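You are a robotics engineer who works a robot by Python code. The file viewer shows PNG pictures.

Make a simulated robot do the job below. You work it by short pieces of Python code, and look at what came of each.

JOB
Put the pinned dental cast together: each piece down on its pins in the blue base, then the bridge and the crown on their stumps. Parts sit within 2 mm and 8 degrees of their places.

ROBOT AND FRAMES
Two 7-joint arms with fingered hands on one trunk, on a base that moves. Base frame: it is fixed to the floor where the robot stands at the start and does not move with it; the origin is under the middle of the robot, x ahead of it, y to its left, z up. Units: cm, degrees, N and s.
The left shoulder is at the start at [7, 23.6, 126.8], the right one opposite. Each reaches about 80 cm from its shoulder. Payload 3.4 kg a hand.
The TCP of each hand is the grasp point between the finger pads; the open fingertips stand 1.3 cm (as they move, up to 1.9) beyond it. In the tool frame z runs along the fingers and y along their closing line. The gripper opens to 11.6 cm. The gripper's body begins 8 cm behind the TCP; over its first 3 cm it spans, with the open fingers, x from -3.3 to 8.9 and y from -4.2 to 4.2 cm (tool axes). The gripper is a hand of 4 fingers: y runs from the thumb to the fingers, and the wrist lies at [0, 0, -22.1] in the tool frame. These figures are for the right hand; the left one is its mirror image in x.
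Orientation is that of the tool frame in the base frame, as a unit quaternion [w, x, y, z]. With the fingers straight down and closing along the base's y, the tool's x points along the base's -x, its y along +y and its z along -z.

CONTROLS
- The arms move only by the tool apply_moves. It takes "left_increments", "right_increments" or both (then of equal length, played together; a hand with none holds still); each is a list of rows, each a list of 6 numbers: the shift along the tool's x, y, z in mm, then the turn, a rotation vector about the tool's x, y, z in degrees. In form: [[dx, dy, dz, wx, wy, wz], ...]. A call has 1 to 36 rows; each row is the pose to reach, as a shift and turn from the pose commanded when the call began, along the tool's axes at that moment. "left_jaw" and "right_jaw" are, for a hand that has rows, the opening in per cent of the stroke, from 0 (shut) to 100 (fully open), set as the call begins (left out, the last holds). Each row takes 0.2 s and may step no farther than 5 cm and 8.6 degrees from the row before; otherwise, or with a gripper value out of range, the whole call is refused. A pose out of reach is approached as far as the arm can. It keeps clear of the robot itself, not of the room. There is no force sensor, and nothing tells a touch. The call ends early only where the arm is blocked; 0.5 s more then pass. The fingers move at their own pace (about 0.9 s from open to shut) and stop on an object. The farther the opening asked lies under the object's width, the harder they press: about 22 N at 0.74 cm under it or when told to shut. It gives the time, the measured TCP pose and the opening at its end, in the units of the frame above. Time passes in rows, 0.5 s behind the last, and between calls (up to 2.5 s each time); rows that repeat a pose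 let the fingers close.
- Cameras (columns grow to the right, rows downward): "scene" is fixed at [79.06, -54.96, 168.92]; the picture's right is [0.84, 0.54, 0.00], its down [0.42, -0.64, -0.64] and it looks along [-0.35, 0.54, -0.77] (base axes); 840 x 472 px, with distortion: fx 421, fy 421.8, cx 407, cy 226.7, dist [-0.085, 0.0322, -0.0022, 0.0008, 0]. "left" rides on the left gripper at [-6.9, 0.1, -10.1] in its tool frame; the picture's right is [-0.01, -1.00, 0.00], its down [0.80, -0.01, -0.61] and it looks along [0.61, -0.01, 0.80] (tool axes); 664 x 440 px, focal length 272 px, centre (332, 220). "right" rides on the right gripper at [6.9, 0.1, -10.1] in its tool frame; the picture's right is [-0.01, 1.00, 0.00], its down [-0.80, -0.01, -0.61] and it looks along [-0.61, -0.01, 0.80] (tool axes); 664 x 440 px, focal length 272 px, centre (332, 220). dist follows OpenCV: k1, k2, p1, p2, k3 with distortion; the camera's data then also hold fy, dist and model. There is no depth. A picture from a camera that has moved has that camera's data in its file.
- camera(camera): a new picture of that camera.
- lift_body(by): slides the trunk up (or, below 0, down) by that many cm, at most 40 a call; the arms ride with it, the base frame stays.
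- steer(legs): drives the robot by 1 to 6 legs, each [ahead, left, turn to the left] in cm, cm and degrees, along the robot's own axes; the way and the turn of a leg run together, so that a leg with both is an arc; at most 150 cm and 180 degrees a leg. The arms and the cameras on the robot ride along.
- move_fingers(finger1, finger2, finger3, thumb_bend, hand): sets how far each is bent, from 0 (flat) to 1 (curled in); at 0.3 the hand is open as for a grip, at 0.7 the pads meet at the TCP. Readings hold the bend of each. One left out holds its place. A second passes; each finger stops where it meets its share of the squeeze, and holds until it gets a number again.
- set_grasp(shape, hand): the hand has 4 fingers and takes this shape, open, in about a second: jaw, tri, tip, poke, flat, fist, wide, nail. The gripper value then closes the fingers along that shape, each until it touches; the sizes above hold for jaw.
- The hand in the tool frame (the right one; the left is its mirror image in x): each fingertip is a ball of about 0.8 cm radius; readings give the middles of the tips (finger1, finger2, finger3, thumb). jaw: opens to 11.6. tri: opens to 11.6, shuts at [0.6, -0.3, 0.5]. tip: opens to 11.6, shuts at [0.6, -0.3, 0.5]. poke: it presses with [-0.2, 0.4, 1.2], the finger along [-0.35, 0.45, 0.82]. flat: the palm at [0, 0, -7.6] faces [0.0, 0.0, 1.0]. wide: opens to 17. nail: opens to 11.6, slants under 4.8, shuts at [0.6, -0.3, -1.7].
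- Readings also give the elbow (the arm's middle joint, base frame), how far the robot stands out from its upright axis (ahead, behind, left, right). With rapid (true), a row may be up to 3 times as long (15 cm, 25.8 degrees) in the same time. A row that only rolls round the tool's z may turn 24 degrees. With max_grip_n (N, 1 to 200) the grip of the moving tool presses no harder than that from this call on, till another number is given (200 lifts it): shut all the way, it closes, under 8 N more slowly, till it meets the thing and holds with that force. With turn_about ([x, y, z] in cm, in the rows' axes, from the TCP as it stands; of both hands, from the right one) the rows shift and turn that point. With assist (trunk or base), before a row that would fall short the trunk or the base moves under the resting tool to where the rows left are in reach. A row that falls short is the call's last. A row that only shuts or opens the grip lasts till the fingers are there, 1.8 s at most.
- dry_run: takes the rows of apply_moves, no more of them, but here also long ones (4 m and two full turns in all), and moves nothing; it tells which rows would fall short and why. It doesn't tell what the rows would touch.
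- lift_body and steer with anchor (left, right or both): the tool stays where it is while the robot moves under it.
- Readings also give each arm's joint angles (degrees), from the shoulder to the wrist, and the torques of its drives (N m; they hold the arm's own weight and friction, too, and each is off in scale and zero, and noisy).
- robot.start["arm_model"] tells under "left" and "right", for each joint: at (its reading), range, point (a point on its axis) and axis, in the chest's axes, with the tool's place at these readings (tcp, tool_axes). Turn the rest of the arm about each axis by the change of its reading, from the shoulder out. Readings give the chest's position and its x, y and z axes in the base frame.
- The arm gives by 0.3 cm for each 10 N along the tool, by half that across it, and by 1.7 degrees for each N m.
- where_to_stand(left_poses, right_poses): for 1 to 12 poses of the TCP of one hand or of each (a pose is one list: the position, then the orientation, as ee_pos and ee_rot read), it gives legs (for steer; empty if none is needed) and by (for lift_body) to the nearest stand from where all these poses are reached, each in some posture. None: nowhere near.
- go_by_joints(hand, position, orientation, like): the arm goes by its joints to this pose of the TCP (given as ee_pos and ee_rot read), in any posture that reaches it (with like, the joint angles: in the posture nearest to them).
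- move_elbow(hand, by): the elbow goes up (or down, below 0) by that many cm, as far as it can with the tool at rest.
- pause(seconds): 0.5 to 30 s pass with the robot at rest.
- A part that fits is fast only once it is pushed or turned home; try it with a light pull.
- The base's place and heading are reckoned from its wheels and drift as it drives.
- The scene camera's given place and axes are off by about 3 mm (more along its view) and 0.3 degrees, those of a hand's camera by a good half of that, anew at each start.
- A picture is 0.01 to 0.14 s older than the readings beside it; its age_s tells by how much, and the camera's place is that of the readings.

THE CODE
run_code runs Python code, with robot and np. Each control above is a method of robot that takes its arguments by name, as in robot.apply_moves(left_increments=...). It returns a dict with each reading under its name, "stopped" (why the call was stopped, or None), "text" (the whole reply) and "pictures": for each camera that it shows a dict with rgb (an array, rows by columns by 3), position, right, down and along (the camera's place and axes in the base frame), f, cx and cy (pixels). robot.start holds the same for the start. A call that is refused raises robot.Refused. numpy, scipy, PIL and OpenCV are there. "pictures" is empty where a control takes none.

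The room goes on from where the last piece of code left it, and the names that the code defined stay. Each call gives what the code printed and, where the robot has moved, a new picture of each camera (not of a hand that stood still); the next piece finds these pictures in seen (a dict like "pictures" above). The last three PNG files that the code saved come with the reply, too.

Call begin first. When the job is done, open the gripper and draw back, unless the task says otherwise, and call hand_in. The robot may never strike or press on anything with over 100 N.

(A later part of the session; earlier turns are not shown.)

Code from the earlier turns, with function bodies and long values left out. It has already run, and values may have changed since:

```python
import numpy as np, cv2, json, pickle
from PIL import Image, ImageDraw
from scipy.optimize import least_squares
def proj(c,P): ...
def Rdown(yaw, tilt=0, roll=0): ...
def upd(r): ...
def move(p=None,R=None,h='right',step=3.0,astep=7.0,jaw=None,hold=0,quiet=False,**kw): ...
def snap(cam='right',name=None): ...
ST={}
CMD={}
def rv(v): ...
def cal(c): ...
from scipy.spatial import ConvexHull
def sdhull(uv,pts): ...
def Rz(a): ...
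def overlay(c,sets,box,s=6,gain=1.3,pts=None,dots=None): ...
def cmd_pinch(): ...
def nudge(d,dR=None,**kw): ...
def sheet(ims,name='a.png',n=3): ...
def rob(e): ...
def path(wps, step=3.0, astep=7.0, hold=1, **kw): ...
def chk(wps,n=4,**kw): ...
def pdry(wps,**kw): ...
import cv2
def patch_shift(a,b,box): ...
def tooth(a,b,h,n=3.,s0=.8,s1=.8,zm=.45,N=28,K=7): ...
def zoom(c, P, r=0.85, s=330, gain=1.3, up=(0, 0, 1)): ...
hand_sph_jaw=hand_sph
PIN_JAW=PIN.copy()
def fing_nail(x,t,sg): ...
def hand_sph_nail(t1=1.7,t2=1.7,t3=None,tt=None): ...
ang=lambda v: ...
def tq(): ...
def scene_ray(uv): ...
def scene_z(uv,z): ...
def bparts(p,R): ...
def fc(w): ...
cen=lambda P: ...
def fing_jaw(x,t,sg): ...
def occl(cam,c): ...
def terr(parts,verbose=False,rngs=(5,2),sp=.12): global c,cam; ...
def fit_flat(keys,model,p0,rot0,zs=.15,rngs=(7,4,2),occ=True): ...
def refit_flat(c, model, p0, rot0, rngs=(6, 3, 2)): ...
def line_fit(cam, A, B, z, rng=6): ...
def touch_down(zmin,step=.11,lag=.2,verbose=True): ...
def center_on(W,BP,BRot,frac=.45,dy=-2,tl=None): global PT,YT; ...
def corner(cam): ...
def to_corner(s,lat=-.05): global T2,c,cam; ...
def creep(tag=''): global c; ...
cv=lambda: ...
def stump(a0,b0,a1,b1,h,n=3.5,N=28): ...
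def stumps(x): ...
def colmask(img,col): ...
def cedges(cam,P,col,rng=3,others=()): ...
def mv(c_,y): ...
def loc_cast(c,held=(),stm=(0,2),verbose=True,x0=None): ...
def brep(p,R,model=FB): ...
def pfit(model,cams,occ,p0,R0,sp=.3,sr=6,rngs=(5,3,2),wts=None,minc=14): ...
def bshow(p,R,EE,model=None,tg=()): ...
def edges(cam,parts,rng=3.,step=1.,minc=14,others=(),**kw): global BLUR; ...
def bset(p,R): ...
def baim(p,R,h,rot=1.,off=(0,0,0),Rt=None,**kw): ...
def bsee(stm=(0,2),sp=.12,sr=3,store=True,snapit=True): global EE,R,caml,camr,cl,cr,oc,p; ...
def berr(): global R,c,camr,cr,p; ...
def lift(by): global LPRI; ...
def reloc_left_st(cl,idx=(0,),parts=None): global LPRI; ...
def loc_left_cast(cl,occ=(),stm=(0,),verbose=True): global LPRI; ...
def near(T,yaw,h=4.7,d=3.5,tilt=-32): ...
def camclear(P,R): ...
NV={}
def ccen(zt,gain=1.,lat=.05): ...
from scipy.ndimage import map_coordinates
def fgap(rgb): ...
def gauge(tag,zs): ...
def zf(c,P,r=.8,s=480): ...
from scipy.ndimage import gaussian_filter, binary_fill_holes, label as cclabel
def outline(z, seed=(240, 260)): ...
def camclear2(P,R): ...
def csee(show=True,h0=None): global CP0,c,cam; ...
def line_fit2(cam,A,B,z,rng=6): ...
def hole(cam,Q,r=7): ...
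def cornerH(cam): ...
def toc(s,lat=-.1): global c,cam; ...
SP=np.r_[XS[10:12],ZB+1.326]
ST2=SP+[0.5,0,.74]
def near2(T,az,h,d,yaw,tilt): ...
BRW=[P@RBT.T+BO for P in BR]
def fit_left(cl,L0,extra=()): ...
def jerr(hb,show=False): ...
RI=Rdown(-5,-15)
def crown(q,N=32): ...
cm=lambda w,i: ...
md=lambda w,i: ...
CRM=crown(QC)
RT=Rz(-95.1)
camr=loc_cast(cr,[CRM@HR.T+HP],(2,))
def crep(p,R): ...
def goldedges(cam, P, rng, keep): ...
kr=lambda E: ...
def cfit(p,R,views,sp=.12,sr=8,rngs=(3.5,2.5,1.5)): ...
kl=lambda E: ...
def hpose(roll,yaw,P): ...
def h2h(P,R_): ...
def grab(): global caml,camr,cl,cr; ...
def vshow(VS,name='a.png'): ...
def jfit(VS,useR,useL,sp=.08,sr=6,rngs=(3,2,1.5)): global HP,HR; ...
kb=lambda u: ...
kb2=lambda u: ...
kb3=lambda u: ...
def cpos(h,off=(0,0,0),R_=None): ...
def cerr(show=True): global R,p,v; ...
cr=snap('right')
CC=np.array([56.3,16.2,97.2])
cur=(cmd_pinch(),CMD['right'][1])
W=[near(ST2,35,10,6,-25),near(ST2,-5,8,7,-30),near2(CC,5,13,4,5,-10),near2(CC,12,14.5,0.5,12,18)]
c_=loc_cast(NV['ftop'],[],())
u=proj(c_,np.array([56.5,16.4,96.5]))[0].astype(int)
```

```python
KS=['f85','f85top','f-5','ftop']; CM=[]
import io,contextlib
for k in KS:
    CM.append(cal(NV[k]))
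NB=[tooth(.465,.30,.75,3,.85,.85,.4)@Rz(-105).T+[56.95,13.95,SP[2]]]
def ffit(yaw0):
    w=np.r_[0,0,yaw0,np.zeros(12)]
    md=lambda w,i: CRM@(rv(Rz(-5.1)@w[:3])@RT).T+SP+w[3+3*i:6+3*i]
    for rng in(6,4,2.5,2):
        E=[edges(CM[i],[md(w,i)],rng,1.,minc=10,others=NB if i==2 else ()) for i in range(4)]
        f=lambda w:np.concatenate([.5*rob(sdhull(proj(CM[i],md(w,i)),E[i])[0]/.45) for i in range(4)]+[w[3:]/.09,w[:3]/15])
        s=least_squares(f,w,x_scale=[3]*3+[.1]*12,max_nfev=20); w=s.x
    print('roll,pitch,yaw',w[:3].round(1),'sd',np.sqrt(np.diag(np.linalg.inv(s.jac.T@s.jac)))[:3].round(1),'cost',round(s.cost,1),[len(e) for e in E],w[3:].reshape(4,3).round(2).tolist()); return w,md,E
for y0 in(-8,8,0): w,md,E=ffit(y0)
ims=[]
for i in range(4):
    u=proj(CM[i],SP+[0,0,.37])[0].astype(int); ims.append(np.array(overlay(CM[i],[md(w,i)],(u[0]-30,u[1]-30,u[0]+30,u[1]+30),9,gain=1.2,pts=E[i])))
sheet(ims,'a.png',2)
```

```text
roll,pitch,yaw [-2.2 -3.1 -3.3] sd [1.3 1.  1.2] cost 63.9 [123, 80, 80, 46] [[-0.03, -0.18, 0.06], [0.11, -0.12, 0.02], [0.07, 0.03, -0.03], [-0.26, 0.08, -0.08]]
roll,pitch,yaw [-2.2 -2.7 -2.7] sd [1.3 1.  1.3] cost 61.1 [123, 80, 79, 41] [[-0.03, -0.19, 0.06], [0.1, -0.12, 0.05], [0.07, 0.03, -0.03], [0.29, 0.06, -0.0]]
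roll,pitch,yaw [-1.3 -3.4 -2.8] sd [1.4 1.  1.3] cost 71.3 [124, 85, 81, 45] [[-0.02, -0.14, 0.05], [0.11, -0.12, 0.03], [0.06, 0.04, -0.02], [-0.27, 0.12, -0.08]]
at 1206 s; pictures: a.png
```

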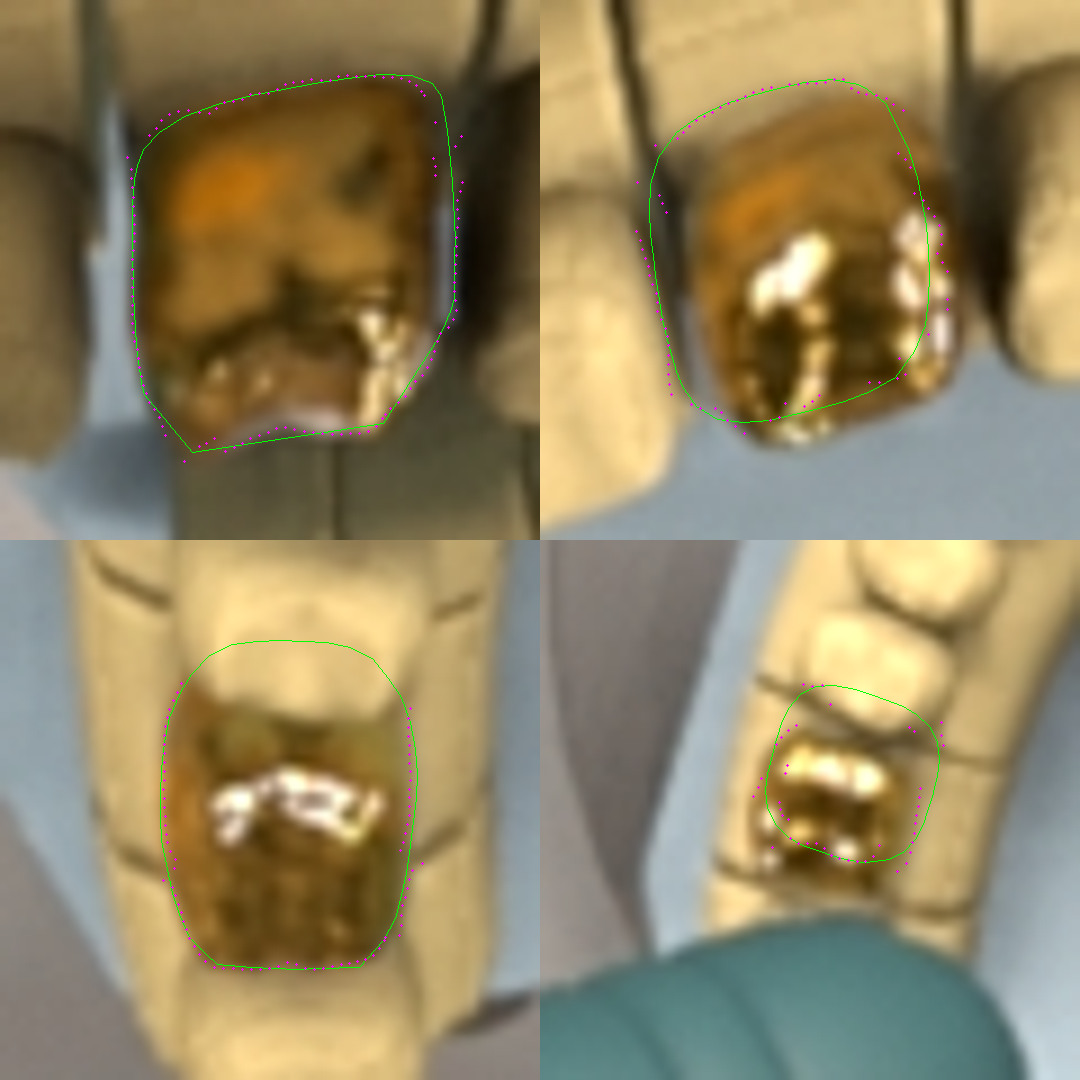

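```python
def satedges(cam,P,rng):
    f=cam['rgb'].astype(float); S=gaussian_filter((f[...,0]-f[...,2])/(f[...,0]+f[...,2]+10),.5)
    uv=proj(cam,P); hv=uv[ConvexHull(uv).vertices]; c0=hv.mean(0); out=[]
    for a,b in zip(hv,np.roll(hv,-1,0)):
        L=np.linalg.norm(b-a); n=np.array([b[1]-a[1],a[0]-b[0]])/L; n*=np.sign(n@(a-c0))
        for t in np.arange(.5,max(L,.6),1.)/max(L,1):
            q=a+(b-a)*t; ts=np.arange(-rng,rng+.01,.25); pr=map_coordinates(S,[q[1]+ts*n[1],q[0]+ts*n[0]],order=1); g=pr[:-4]-pr[4:]; k=g.argmax()
            if g[k]>.06 and 0<k<len(g)-1: out.append(np.r_[q+n*ts[k+2],n])
    return np.array(out)
def ffit(yaw0):
    w=np.r_[0,0,yaw0,np.zeros(9)]; md=lambda w,i: CRM@(rv(Rz(-5.1)@w[:3])@RT).T+SP+w[3+3*i:6+3*i]
    keep=[lambda E,u:E,lambda E,u:E,lambda E,u:E[(E[:,1]>u[1]-6)|(abs(E[:,0]-u[0])>11)]]
    for rng in(6,4,3,2.5):
        E=[keep[i](satedges(CM[i],md(w,i),rng),proj(CM[i],md(w,i).mean(0))[0]) for i in range(3)]
        f=lambda w:np.concatenate([.5*rob(sdhull(proj(CM[i],md(w,i)),E[i])[0]/.5) for i in range(3)]+[w[3:]/.08,w[:3]/15])
        s=least_squares(f,w,x_scale=[3]*3+[.1]*9,max_nfev=20); w=s.x
    print('roll,pitch,yaw',w[:3].round(1),'sd',np.sqrt(np.diag(np.linalg.inv(s.jac.T@s.jac)))[:3].round(1),'cost',round(s.cost,1),[len(e) for e in E],w[3:].reshape(3,3).round(2).tolist()); return w,md,E
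for y0 in(-8,8,0): w,md,E=ffit(y0)
ims=[]
for i in range(3):
    u=proj(CM[i],SP+[0,0,.37])[0].astype(int); ims.append(np.array(overlay(CM[i],[md(w,i)],(u[0]-30,u[1]-30,u[0]+30,u[1]+30),8,gain=1.2,pts=E[i])))
sheet(ims,'a.png',3)
```

```text
roll,pitch,yaw [-5.3 -2.6  0.4] sd [1.5 1.2 1.8] cost 53.7 [120, 102, 78] [[0.0, 0.21, -0.16], [-0.03, 0.05, -0.1], [0.11, 0.0, -0.11]]
roll,pitch,yaw [-4.5 -2.8  0.5] sd [1.5 1.2 1.8] cost 54.6 [119, 101, 78] [[0.01, 0.22, -0.16], [-0.03, 0.05, -0.1], [0.11, 0.01, -0.11]]
roll,pitch,yaw [-5.4 -2.5  0.4] sd [1.5 1.2 1.8] cost 53.8 [120, 102, 78] [[0.0, 0.21, -0.16], [-0.03, 0.05, -0.11], [0.11, 0.0, -0.11]]
at 1206 s; pictures: a.png
```

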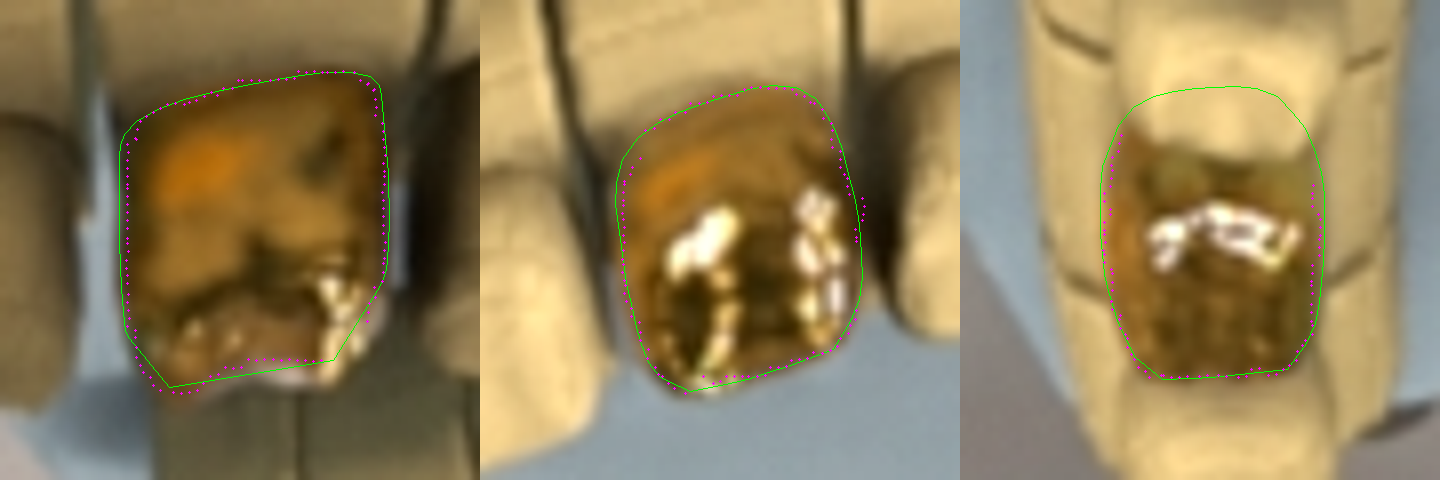

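```python
path([(np.array([61,6,105.]),RI)],step=2,astep=5)
move(jaw=40,quiet=True); upd(robot.set_grasp(shape='jaw',hand='right')); move(jaw=45,hold=6)
hand_sph=hand_sph_jaw; PIN=PIN_JAW.copy(); FING=fing_jaw
c=snap('right'); print(c['right_tips'].tolist()); TIP=np.array([1.9,c['right_tips'][:2,1].mean(),c['right_tips'][:2,2].mean()]); tw=TIP[1]
def tpose(B,R_=RI): return (np.array(B,float)-R_@TIP+R_@PIN,R_)
cur=(cmd_pinch(),CMD['right'][1]); W=[tpose(SP+[0,0,4.5]),tpose(SP+[0,0,2.3]),tpose(SP+[0,0,1.45])]
chk([cur]+W,n=3,t1=tw,t2=tw); pdry(W,step=1.5)
```

```text
t 1208.5 err [-0.12  0.02  0.08] w 1.78 [83.0, 29.0, -81.6, 103.7, 70.2, -96.7, 1.0]
right t 1212.9 at [ 63.14   5.8  103.81] err [-0.14 -0.    0.08] rot err [-0.01  0.28 -0.09] w 5.18
[[1.98, 3.36, 0.51], [-1.91, 3.39, 0.48], [-1.9, -3.39, 0.51], [1.91, -3.4, 0.39]]
[ 59.6   8.2 101.9] {}
[ 57.6  10.4 101. ] {}
[57.6 10.4 99.9] {'crown': 1.54, 'R2': 1.63, 'R1': 1.84, 'arch': 1.41}
[57.6 10.4 98.8] {'crown': 0.46, 'R2': 0.57, 'R1': 0.74, 'arch': 0.36}
[57.6 10.4 98.3] {'crown': 0.11, 'base': 2.11, 'R2': 0.22, 'R1': 0.32, 'arch': 0.19}
[57.6 10.4 97.9] {'crown': -0.01, 'base': 1.69, 'R2': -0.0, 'R1': 0.0, 'arch': -0.14}
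8 every row is in reach | right fingertips at the last pose, as now bent (base frame): [[57.8, 13.8, 98.0], [61.4, 13.5, 99.0], [60.8, 6.7, 99.0], [57.2, 7.0, 98.1]]
at 1213 s; pictures: scene, right
```

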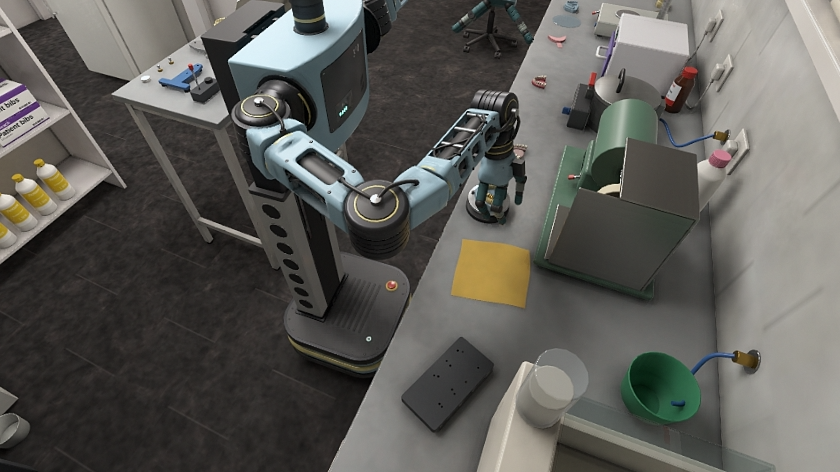

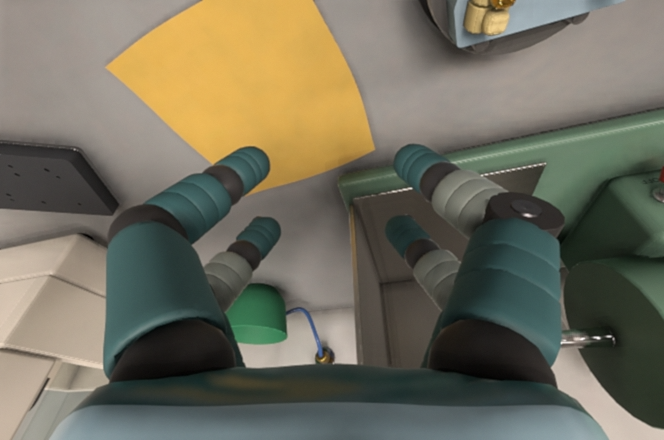

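```python
path(W[:1],step=1.2); path(W[1:2],step=.5,hold=3)
FBX=(392,141,428,172)
def tiperr(T):
    global cr,camr
    cr=snap('right'); camr=loc_cast(cr,[],(),verbose=False); e=camr['tp']+camr['tR']@TIP-T; print('tip rel',e.round(2),'cmd z',round((CMD['right'][0]+CMD['right'][1]@TIP-T)[2],2),'finger',patch_shift(reff,cr['rgb'],(405,150,425,172)).round(1),cr['right_tips'][0].tolist(),tq()[:4]); return e
reff=snap('right')['rgb']; e=tiperr(SP)
nudge(np.r_[-e[:2]*.8,1.75-e[2]],step=.2,hold=4,quiet=True); e=tiperr(SP)
for i in range(4):
    lift(-.13); e=tiperr(SP)
    if np.abs(patch_shift(reff,cr['rgb'],(405,150,425,172))).max()>1.5: break
overlay(camr,[CRM@RT.T+SP],(360,110,460,210),8,gain=1.2).save('a.png')
```

```text
t 1214.6 err [-0.17 -0.13  0.12] w 5.18 [81.2, 20.6, -83.3, 103.3, 68.0, -97.8, 8.9]
t 1216.3 err [-0.12  0.01  0.09] w 5.18 [79.2, 20.4, -85.0, 102.7, 65.7, -95.8, 9.0]
tip rel [-0.07 -0.07  2.46] cmd z 2.3 finger [0. 0.] [1.98, 3.36, 0.51] [11.14 -0.93  6.38  0.97]
tip rel [ 0.05 -0.09  1.77] cmd z 1.59 finger [0.3 0.2] [1.98, 3.36, 0.51] [11.69 -0.47  6.18  0.9 ]
lift -0.13 chest dz 0.0 t 1218.8 None
tip rel [ 0.04 -0.03  1.62] cmd z 1.46 finger [1.2 0.2] [1.98, 3.36, 0.51] [10.56 -0.06  5.91  1.31]
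lift -0.13 chest dz 0.0 t 1219.5 None
tip rel [ 0.05 -0.04  1.57] cmd z 1.33 finger [ 2. -0.] [1.86, 3.47, 0.52] [9.96 0.26 5.22 0.88]
at 1220 s; pictures: scene, right, a.png
```

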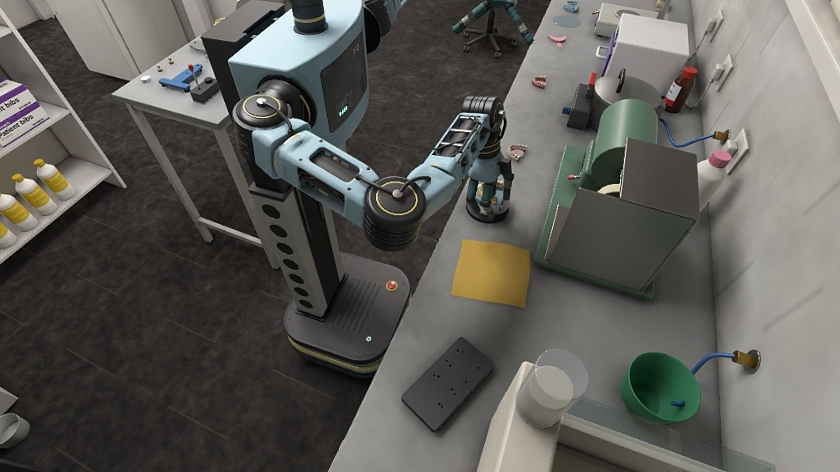

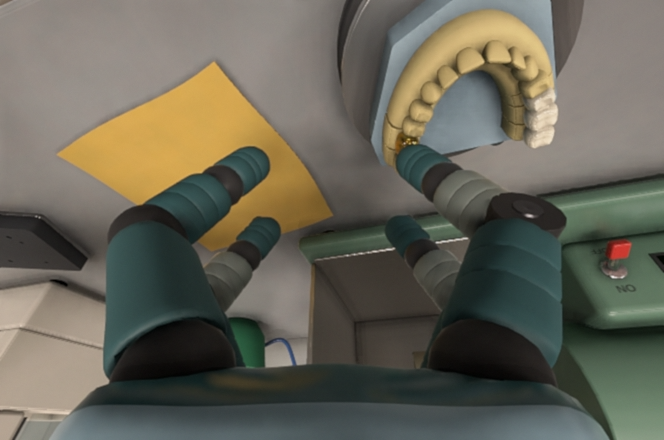

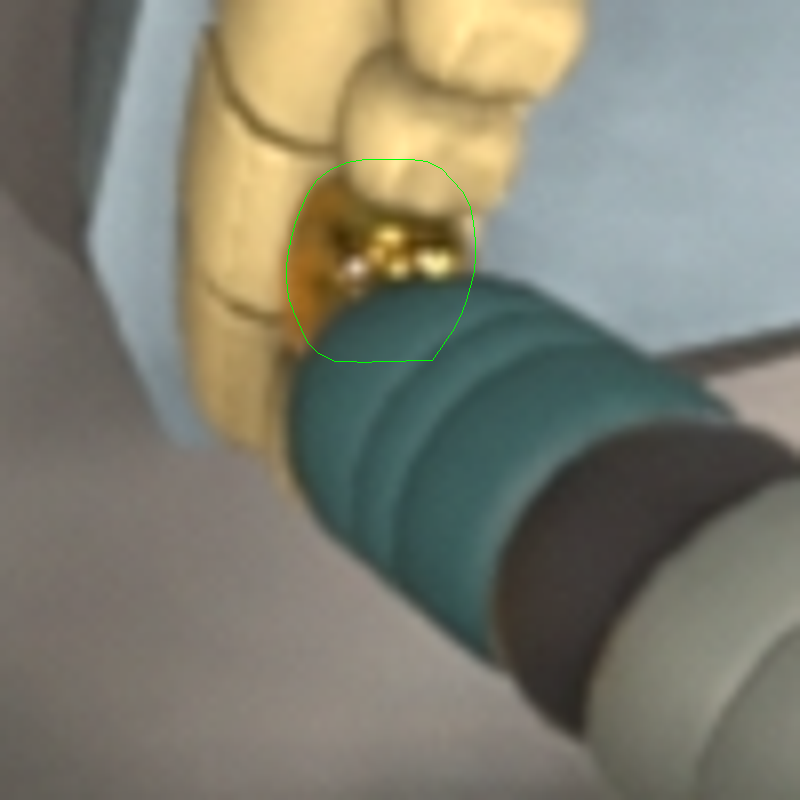

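```python
nudge([0,0,.8],step=.2,hold=1,quiet=True); nudge([0,0,3],step=.8,hold=1,quiet=True)
path([(np.array([62,4,106.]),Rdown(10,-20))],step=1.5,astep=4)
move(jaw=30,quiet=True); upd(robot.set_grasp(shape='nail',hand='right')); move(jaw=16,hold=6,quiet=True)
hand_sph=hand_sph_nail; PIN=np.array([1.88,0,-1.82]); FING=fing_nail
path([near(ST2,-5,11,7,-30)],step=1.5,astep=4); path([near(ST2,-5,8,7,-30)],step=1,hold=3); NV['g-5']=snap('right')
cur=(cmd_pinch(),CMD['right'][1])
W=[near(ST2,35,9,8,-35),near2(ST2,85,8,8,65,-45),near2(ST2,85,3.6,8.5,70,-54),near2(ST2,85,1.5,10,70,-70)]
chk([cur]+W,n=3); print([camclear2(*w) for w in W]); pdry(W,step=2)
sheet([zoom(cal(NV[k]),SP+[0,0,.3],r=1.4,s=700,gain=1.1) for k in('f-5','g-5')],'a.png',2)
```

```text
t 1224.1 err [-0.08  0.02  0.2 ] w 5.19 [86.9, 35.9, -79.7, 111.5, 71.0, -94.6, -13.4]
t 1231.7 err [0.14 0.11 0.14] w 1.84 [84.1, 13.3, -88.4, 99.5, 54.9, -98.2, 12.2]
t 1232.9 err [-0.05  0.04  0.12] w 1.84 [81.3, 13.2, -90.8, 98.7, 51.8, -95.7, 13.2]
[ 59.5  13.9 101.5] {}
[ 59.2  14.2 102.3] {}
[ 60.5  14.2 102.6] {}
[ 61.8  14.3 102.9] {}
[ 61.4  14.3 101.5] {}
[ 61.   14.3 100. ] {'crown': 2.29, 'R2': 1.98, 'arch': 2.29}
[ 61.   13.5 100.3] {'crown': 2.41, 'R2': 2.19, 'arch': 2.4}
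[ 60.9  12.7 100.6] {'R2': 2.48}
[{}, {}, {}, {}]
16 every row is in reach | right fingertips at the last pose, as now bent (base frame): [[59.2, 13.3, 100.7], [59.7, 14.6, 104.2], [62.9, 13.4, 104.2], [62.5, 12.3, 100.7]]
at 1233 s; pictures: scene, right, a.png
```

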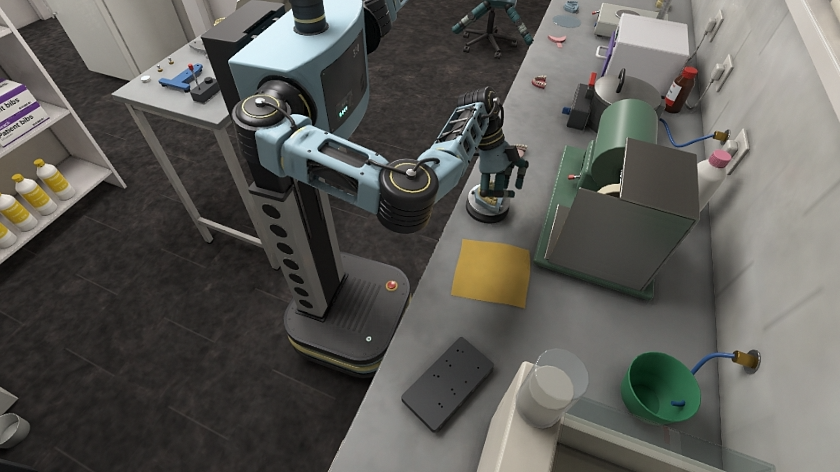

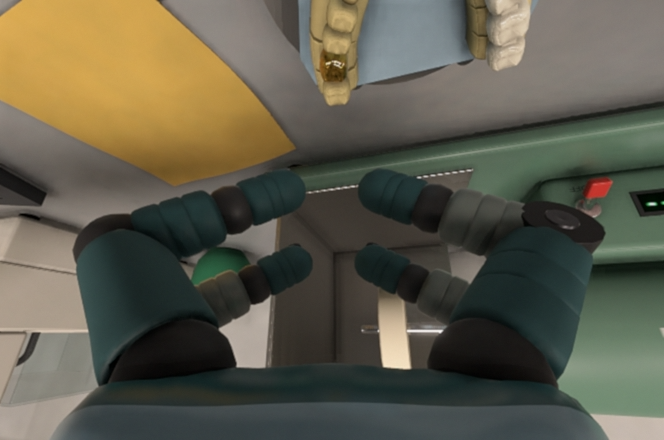

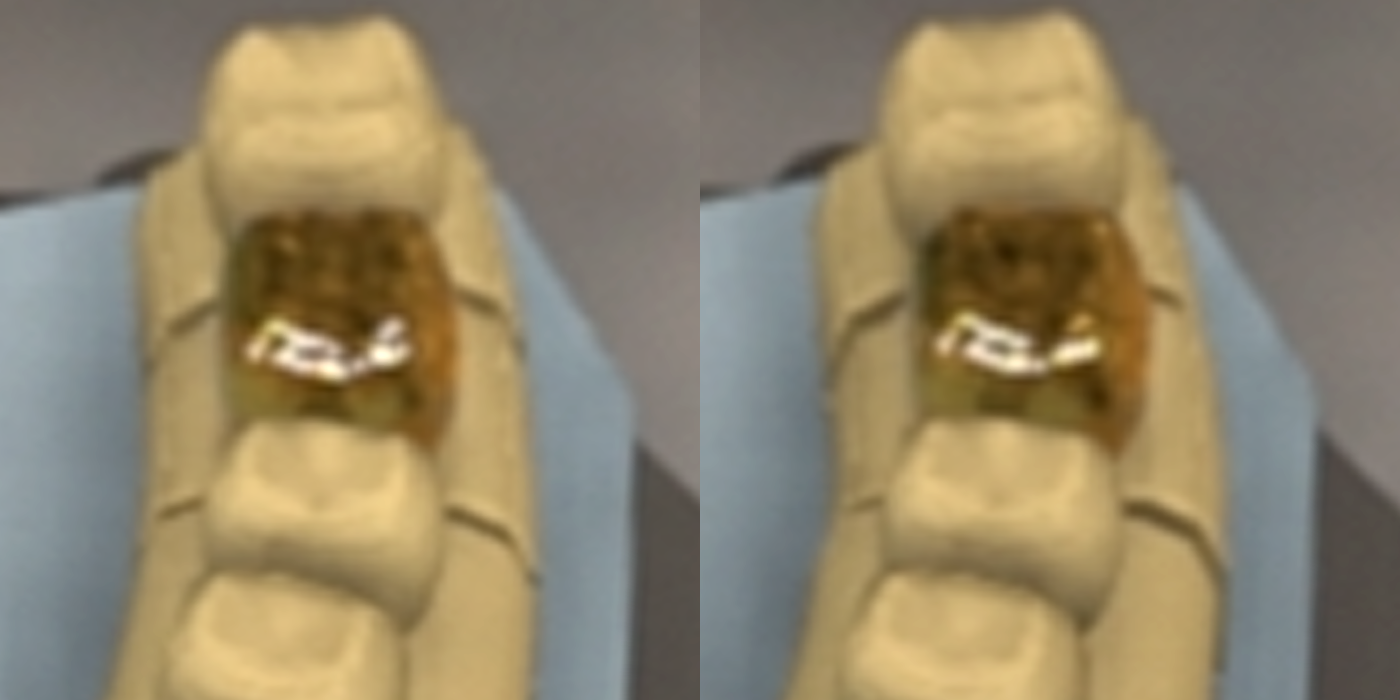

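```python
path(W[:2],step=1.5,astep=4); path(W[2:3],step=.8,astep=3,hold=3); NV['g85']=snap('right'); print(ST['right_elbow'])
path([near2(ST2,85,1.8,11,70,-66)],step=.6,astep=2.5,hold=3); NV['g85lo']=snap('right'); print(ST['right_elbow'])
sheet([zoom(cal(NV[k]),SP+[-.2,0,-.2],r=2.0,s=750,gain=1.1) for k in('g85','g85lo')],'a.png',2)
```

```text
t 1237.3 err [-0.1  -0.02  0.09] w 1.84 [83.9, 37.5, -94.0, 111.7, 58.8, -44.5, -55.6]
t 1238.8 err [-0.08  0.04  0.02] w 1.84 [76.2, 41.6, -95.0, 112.9, 48.3, -31.2, -57.2]
[50.88, -29.89, 119.18]
t 1240.5 err [-0.11 -0.15  0.19] w 1.84 [63.7, 51.3, -88.2, 118.0, 31.7, -19.2, -51.7]
[47.5, -34.64, 116.49]
at 1241 s; pictures: scene, right, a.png
```

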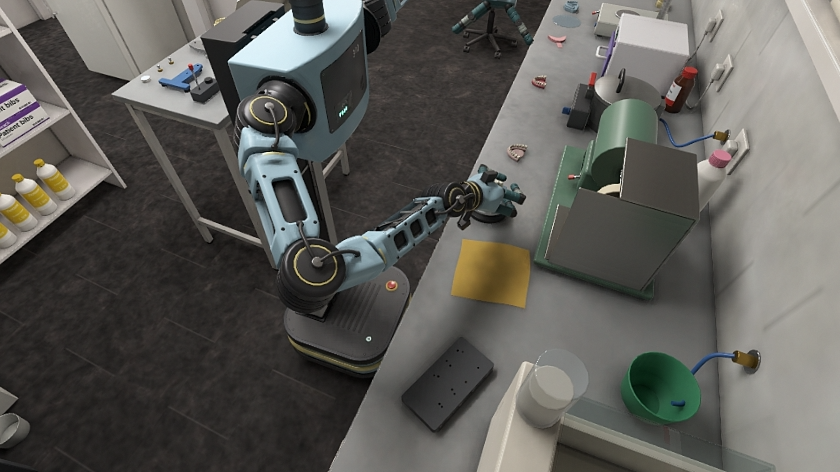

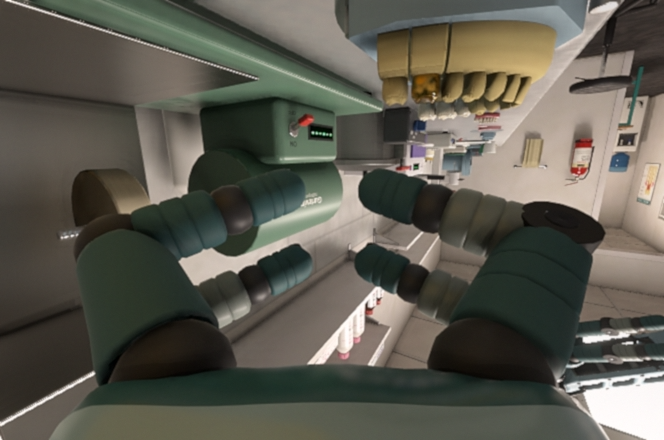

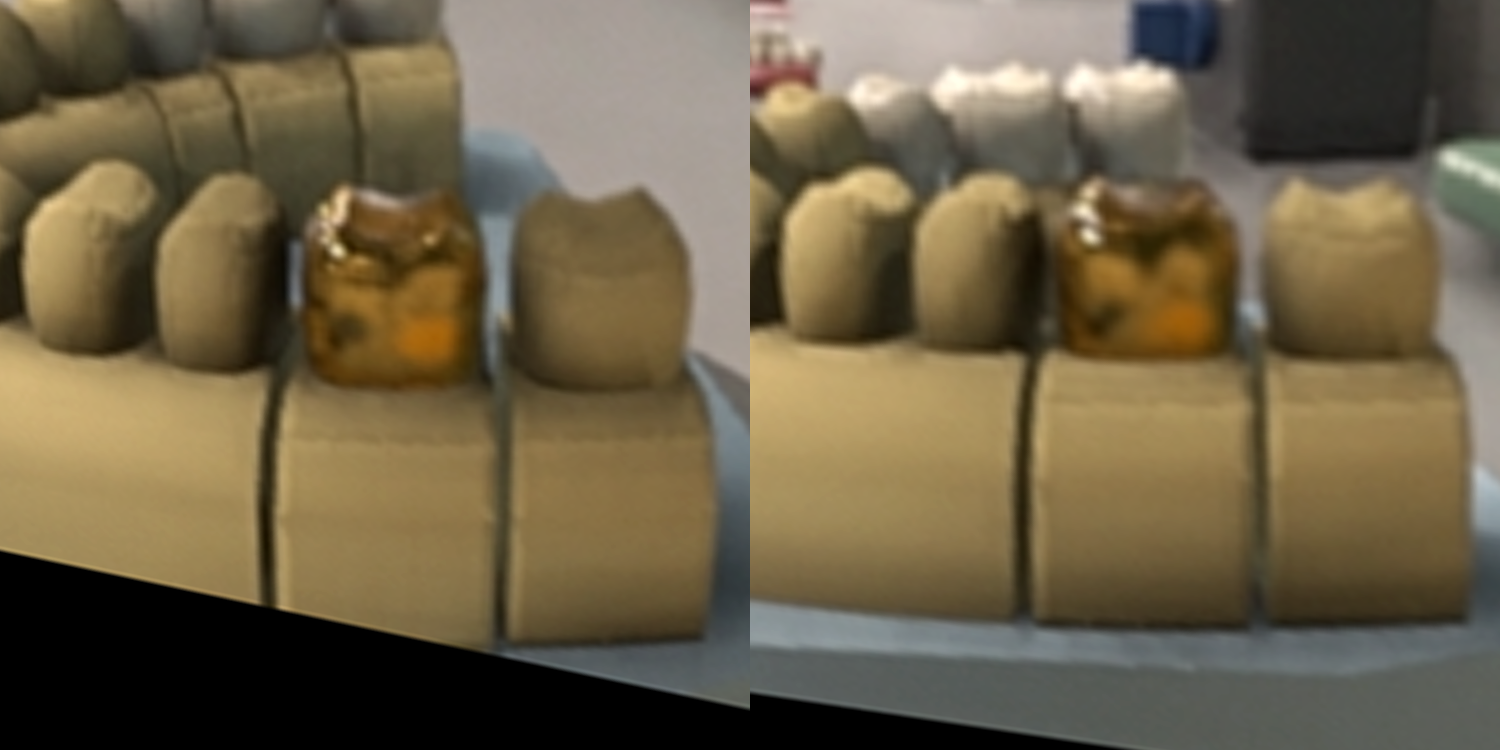

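```python
cur=(cmd_pinch(),CMD['right'][1])
W=[(cur[0]+[0,-1.5,5],cur[1]),(np.array([58,0,110.]),Rdown(40,-35)),(np.array([50,-8,114.]),Rdown(45,-15))]
chk([cur]+W,n=3); pdry(W,step=2)
path(W[:1],step=1); path(W[1:],step=1.5,astep=4,hold=1)
upd(robot.set_grasp(shape='jaw',hand='right')); move(jaw=100,hold=6)
upd(robot.pause(seconds=2))
sc=snap('scene'); cl=snap('left'); cr=snap('right')
print(ST['right_ee_pos'],ST['left_ee_pos'],ST['right_grip_width'],ST['left_grip_width'])
a0=robot.start['pictures']['scene']['rgb']
Image.fromarray(np.hstack([cv2.resize(np.ascontiguousarray(x[0:472,380:780]),None,fx=1.8,fy=1.8,interpolation=cv2.INTER_CUBIC) for x in(a0,sc['rgb'])])).save('a.png')
```

```text
[ 60.8  11.  102.8] {}
[ 60.8  10.3 105.3] {}
[ 59.4   5.1 107.6] {}
[ 58.   0. 110.] {}
[ 54.  -4. 112.] {}
[ 50.  -8. 114.] {}
16 every row is in reach | right fingertips at the last pose, as now bent (base frame): [[48.7, -6.8, 114.0], [51.3, -4.1, 114.9], [53.7, -6.6, 115.0], [51.2, -9.1, 114.0]]
t 1242.2 err [-0.19  0.04  0.08] w 1.84 [73.6, 56.1, -90.5, 123.7, 42.2, -21.1, -54.3]
t 1246.6 err [-0.08  0.03  0.04] w 1.84 [99.4, 68.6, -76.7, 141.6, 99.0, -89.5, -47.0]
right t 1249.2 at [ 51.53  -6.37 112.77] err [-0.09  0.01  0.04] rot err [ 0.09 -0.14 -0.16] w 11.51
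[51.53, -6.36, 112.77] [40.89, 42.91, 118.55] 11.51 17.06
at 1251 s; pictures: scene, right, a.png
```

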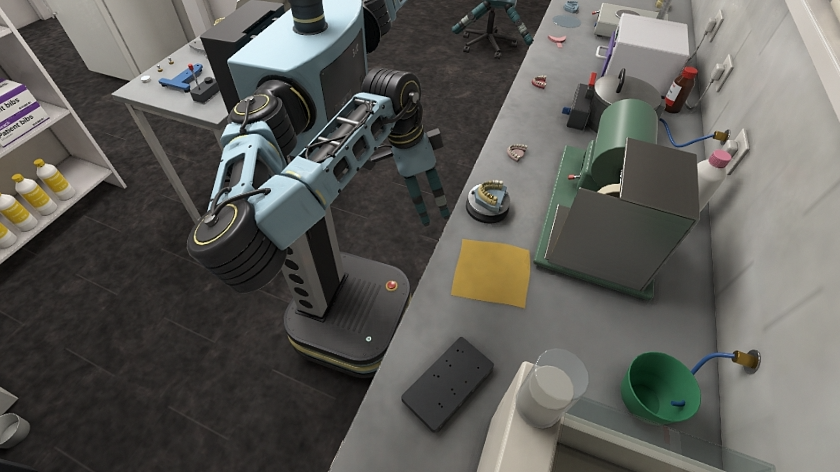

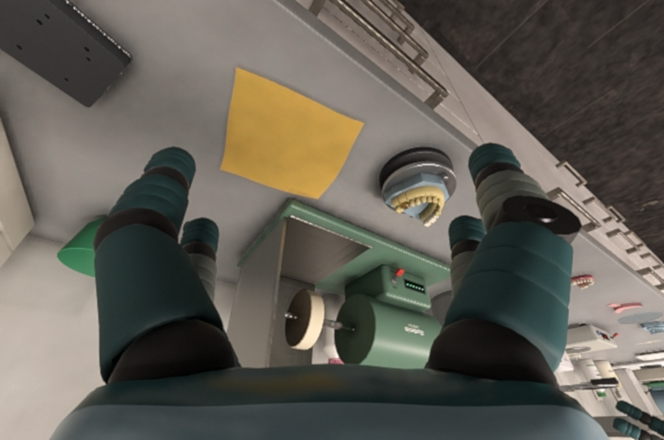

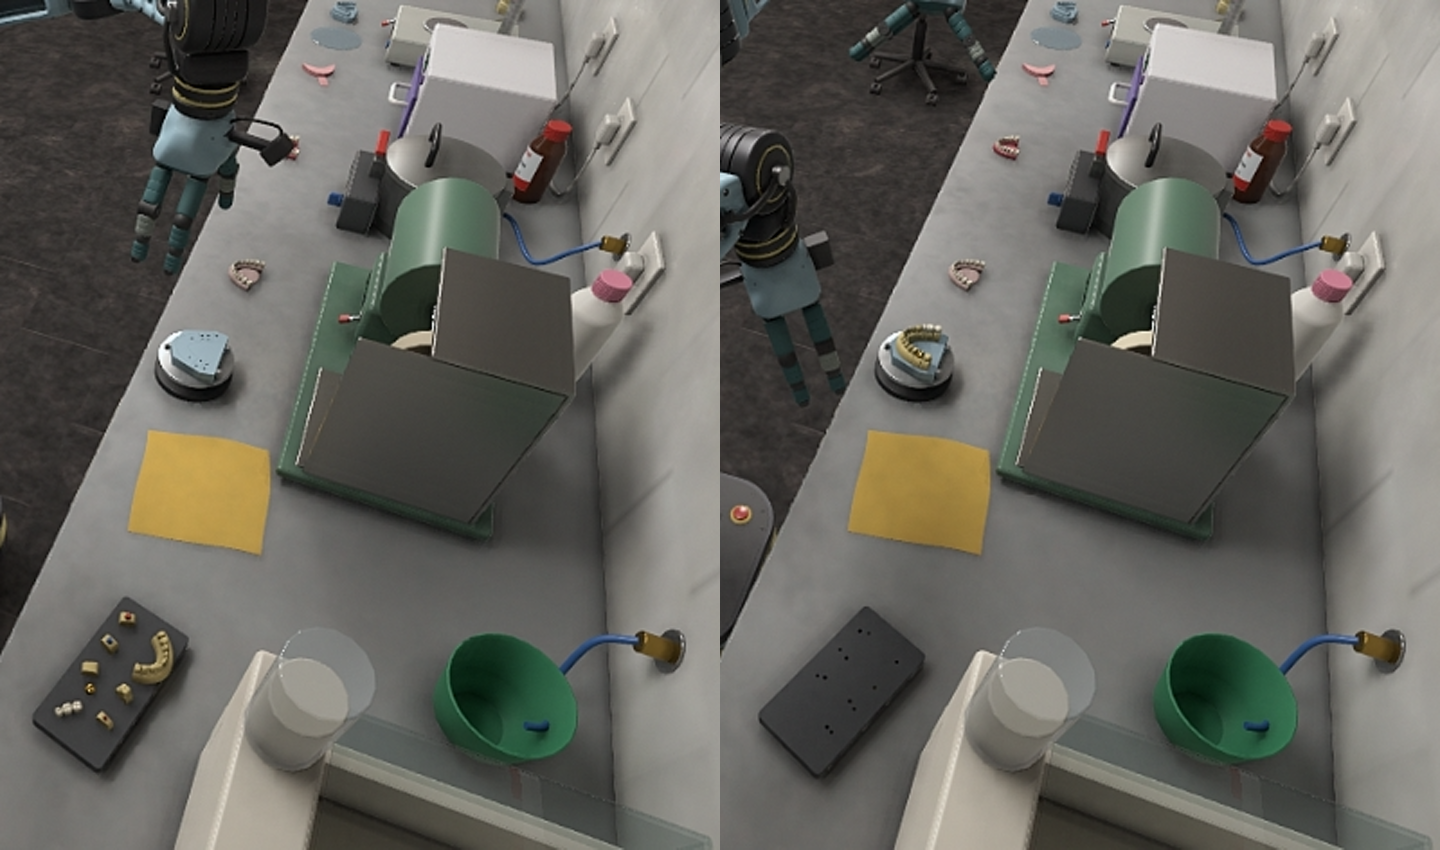

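Request:
hand_in()

```text
Handed in.
```

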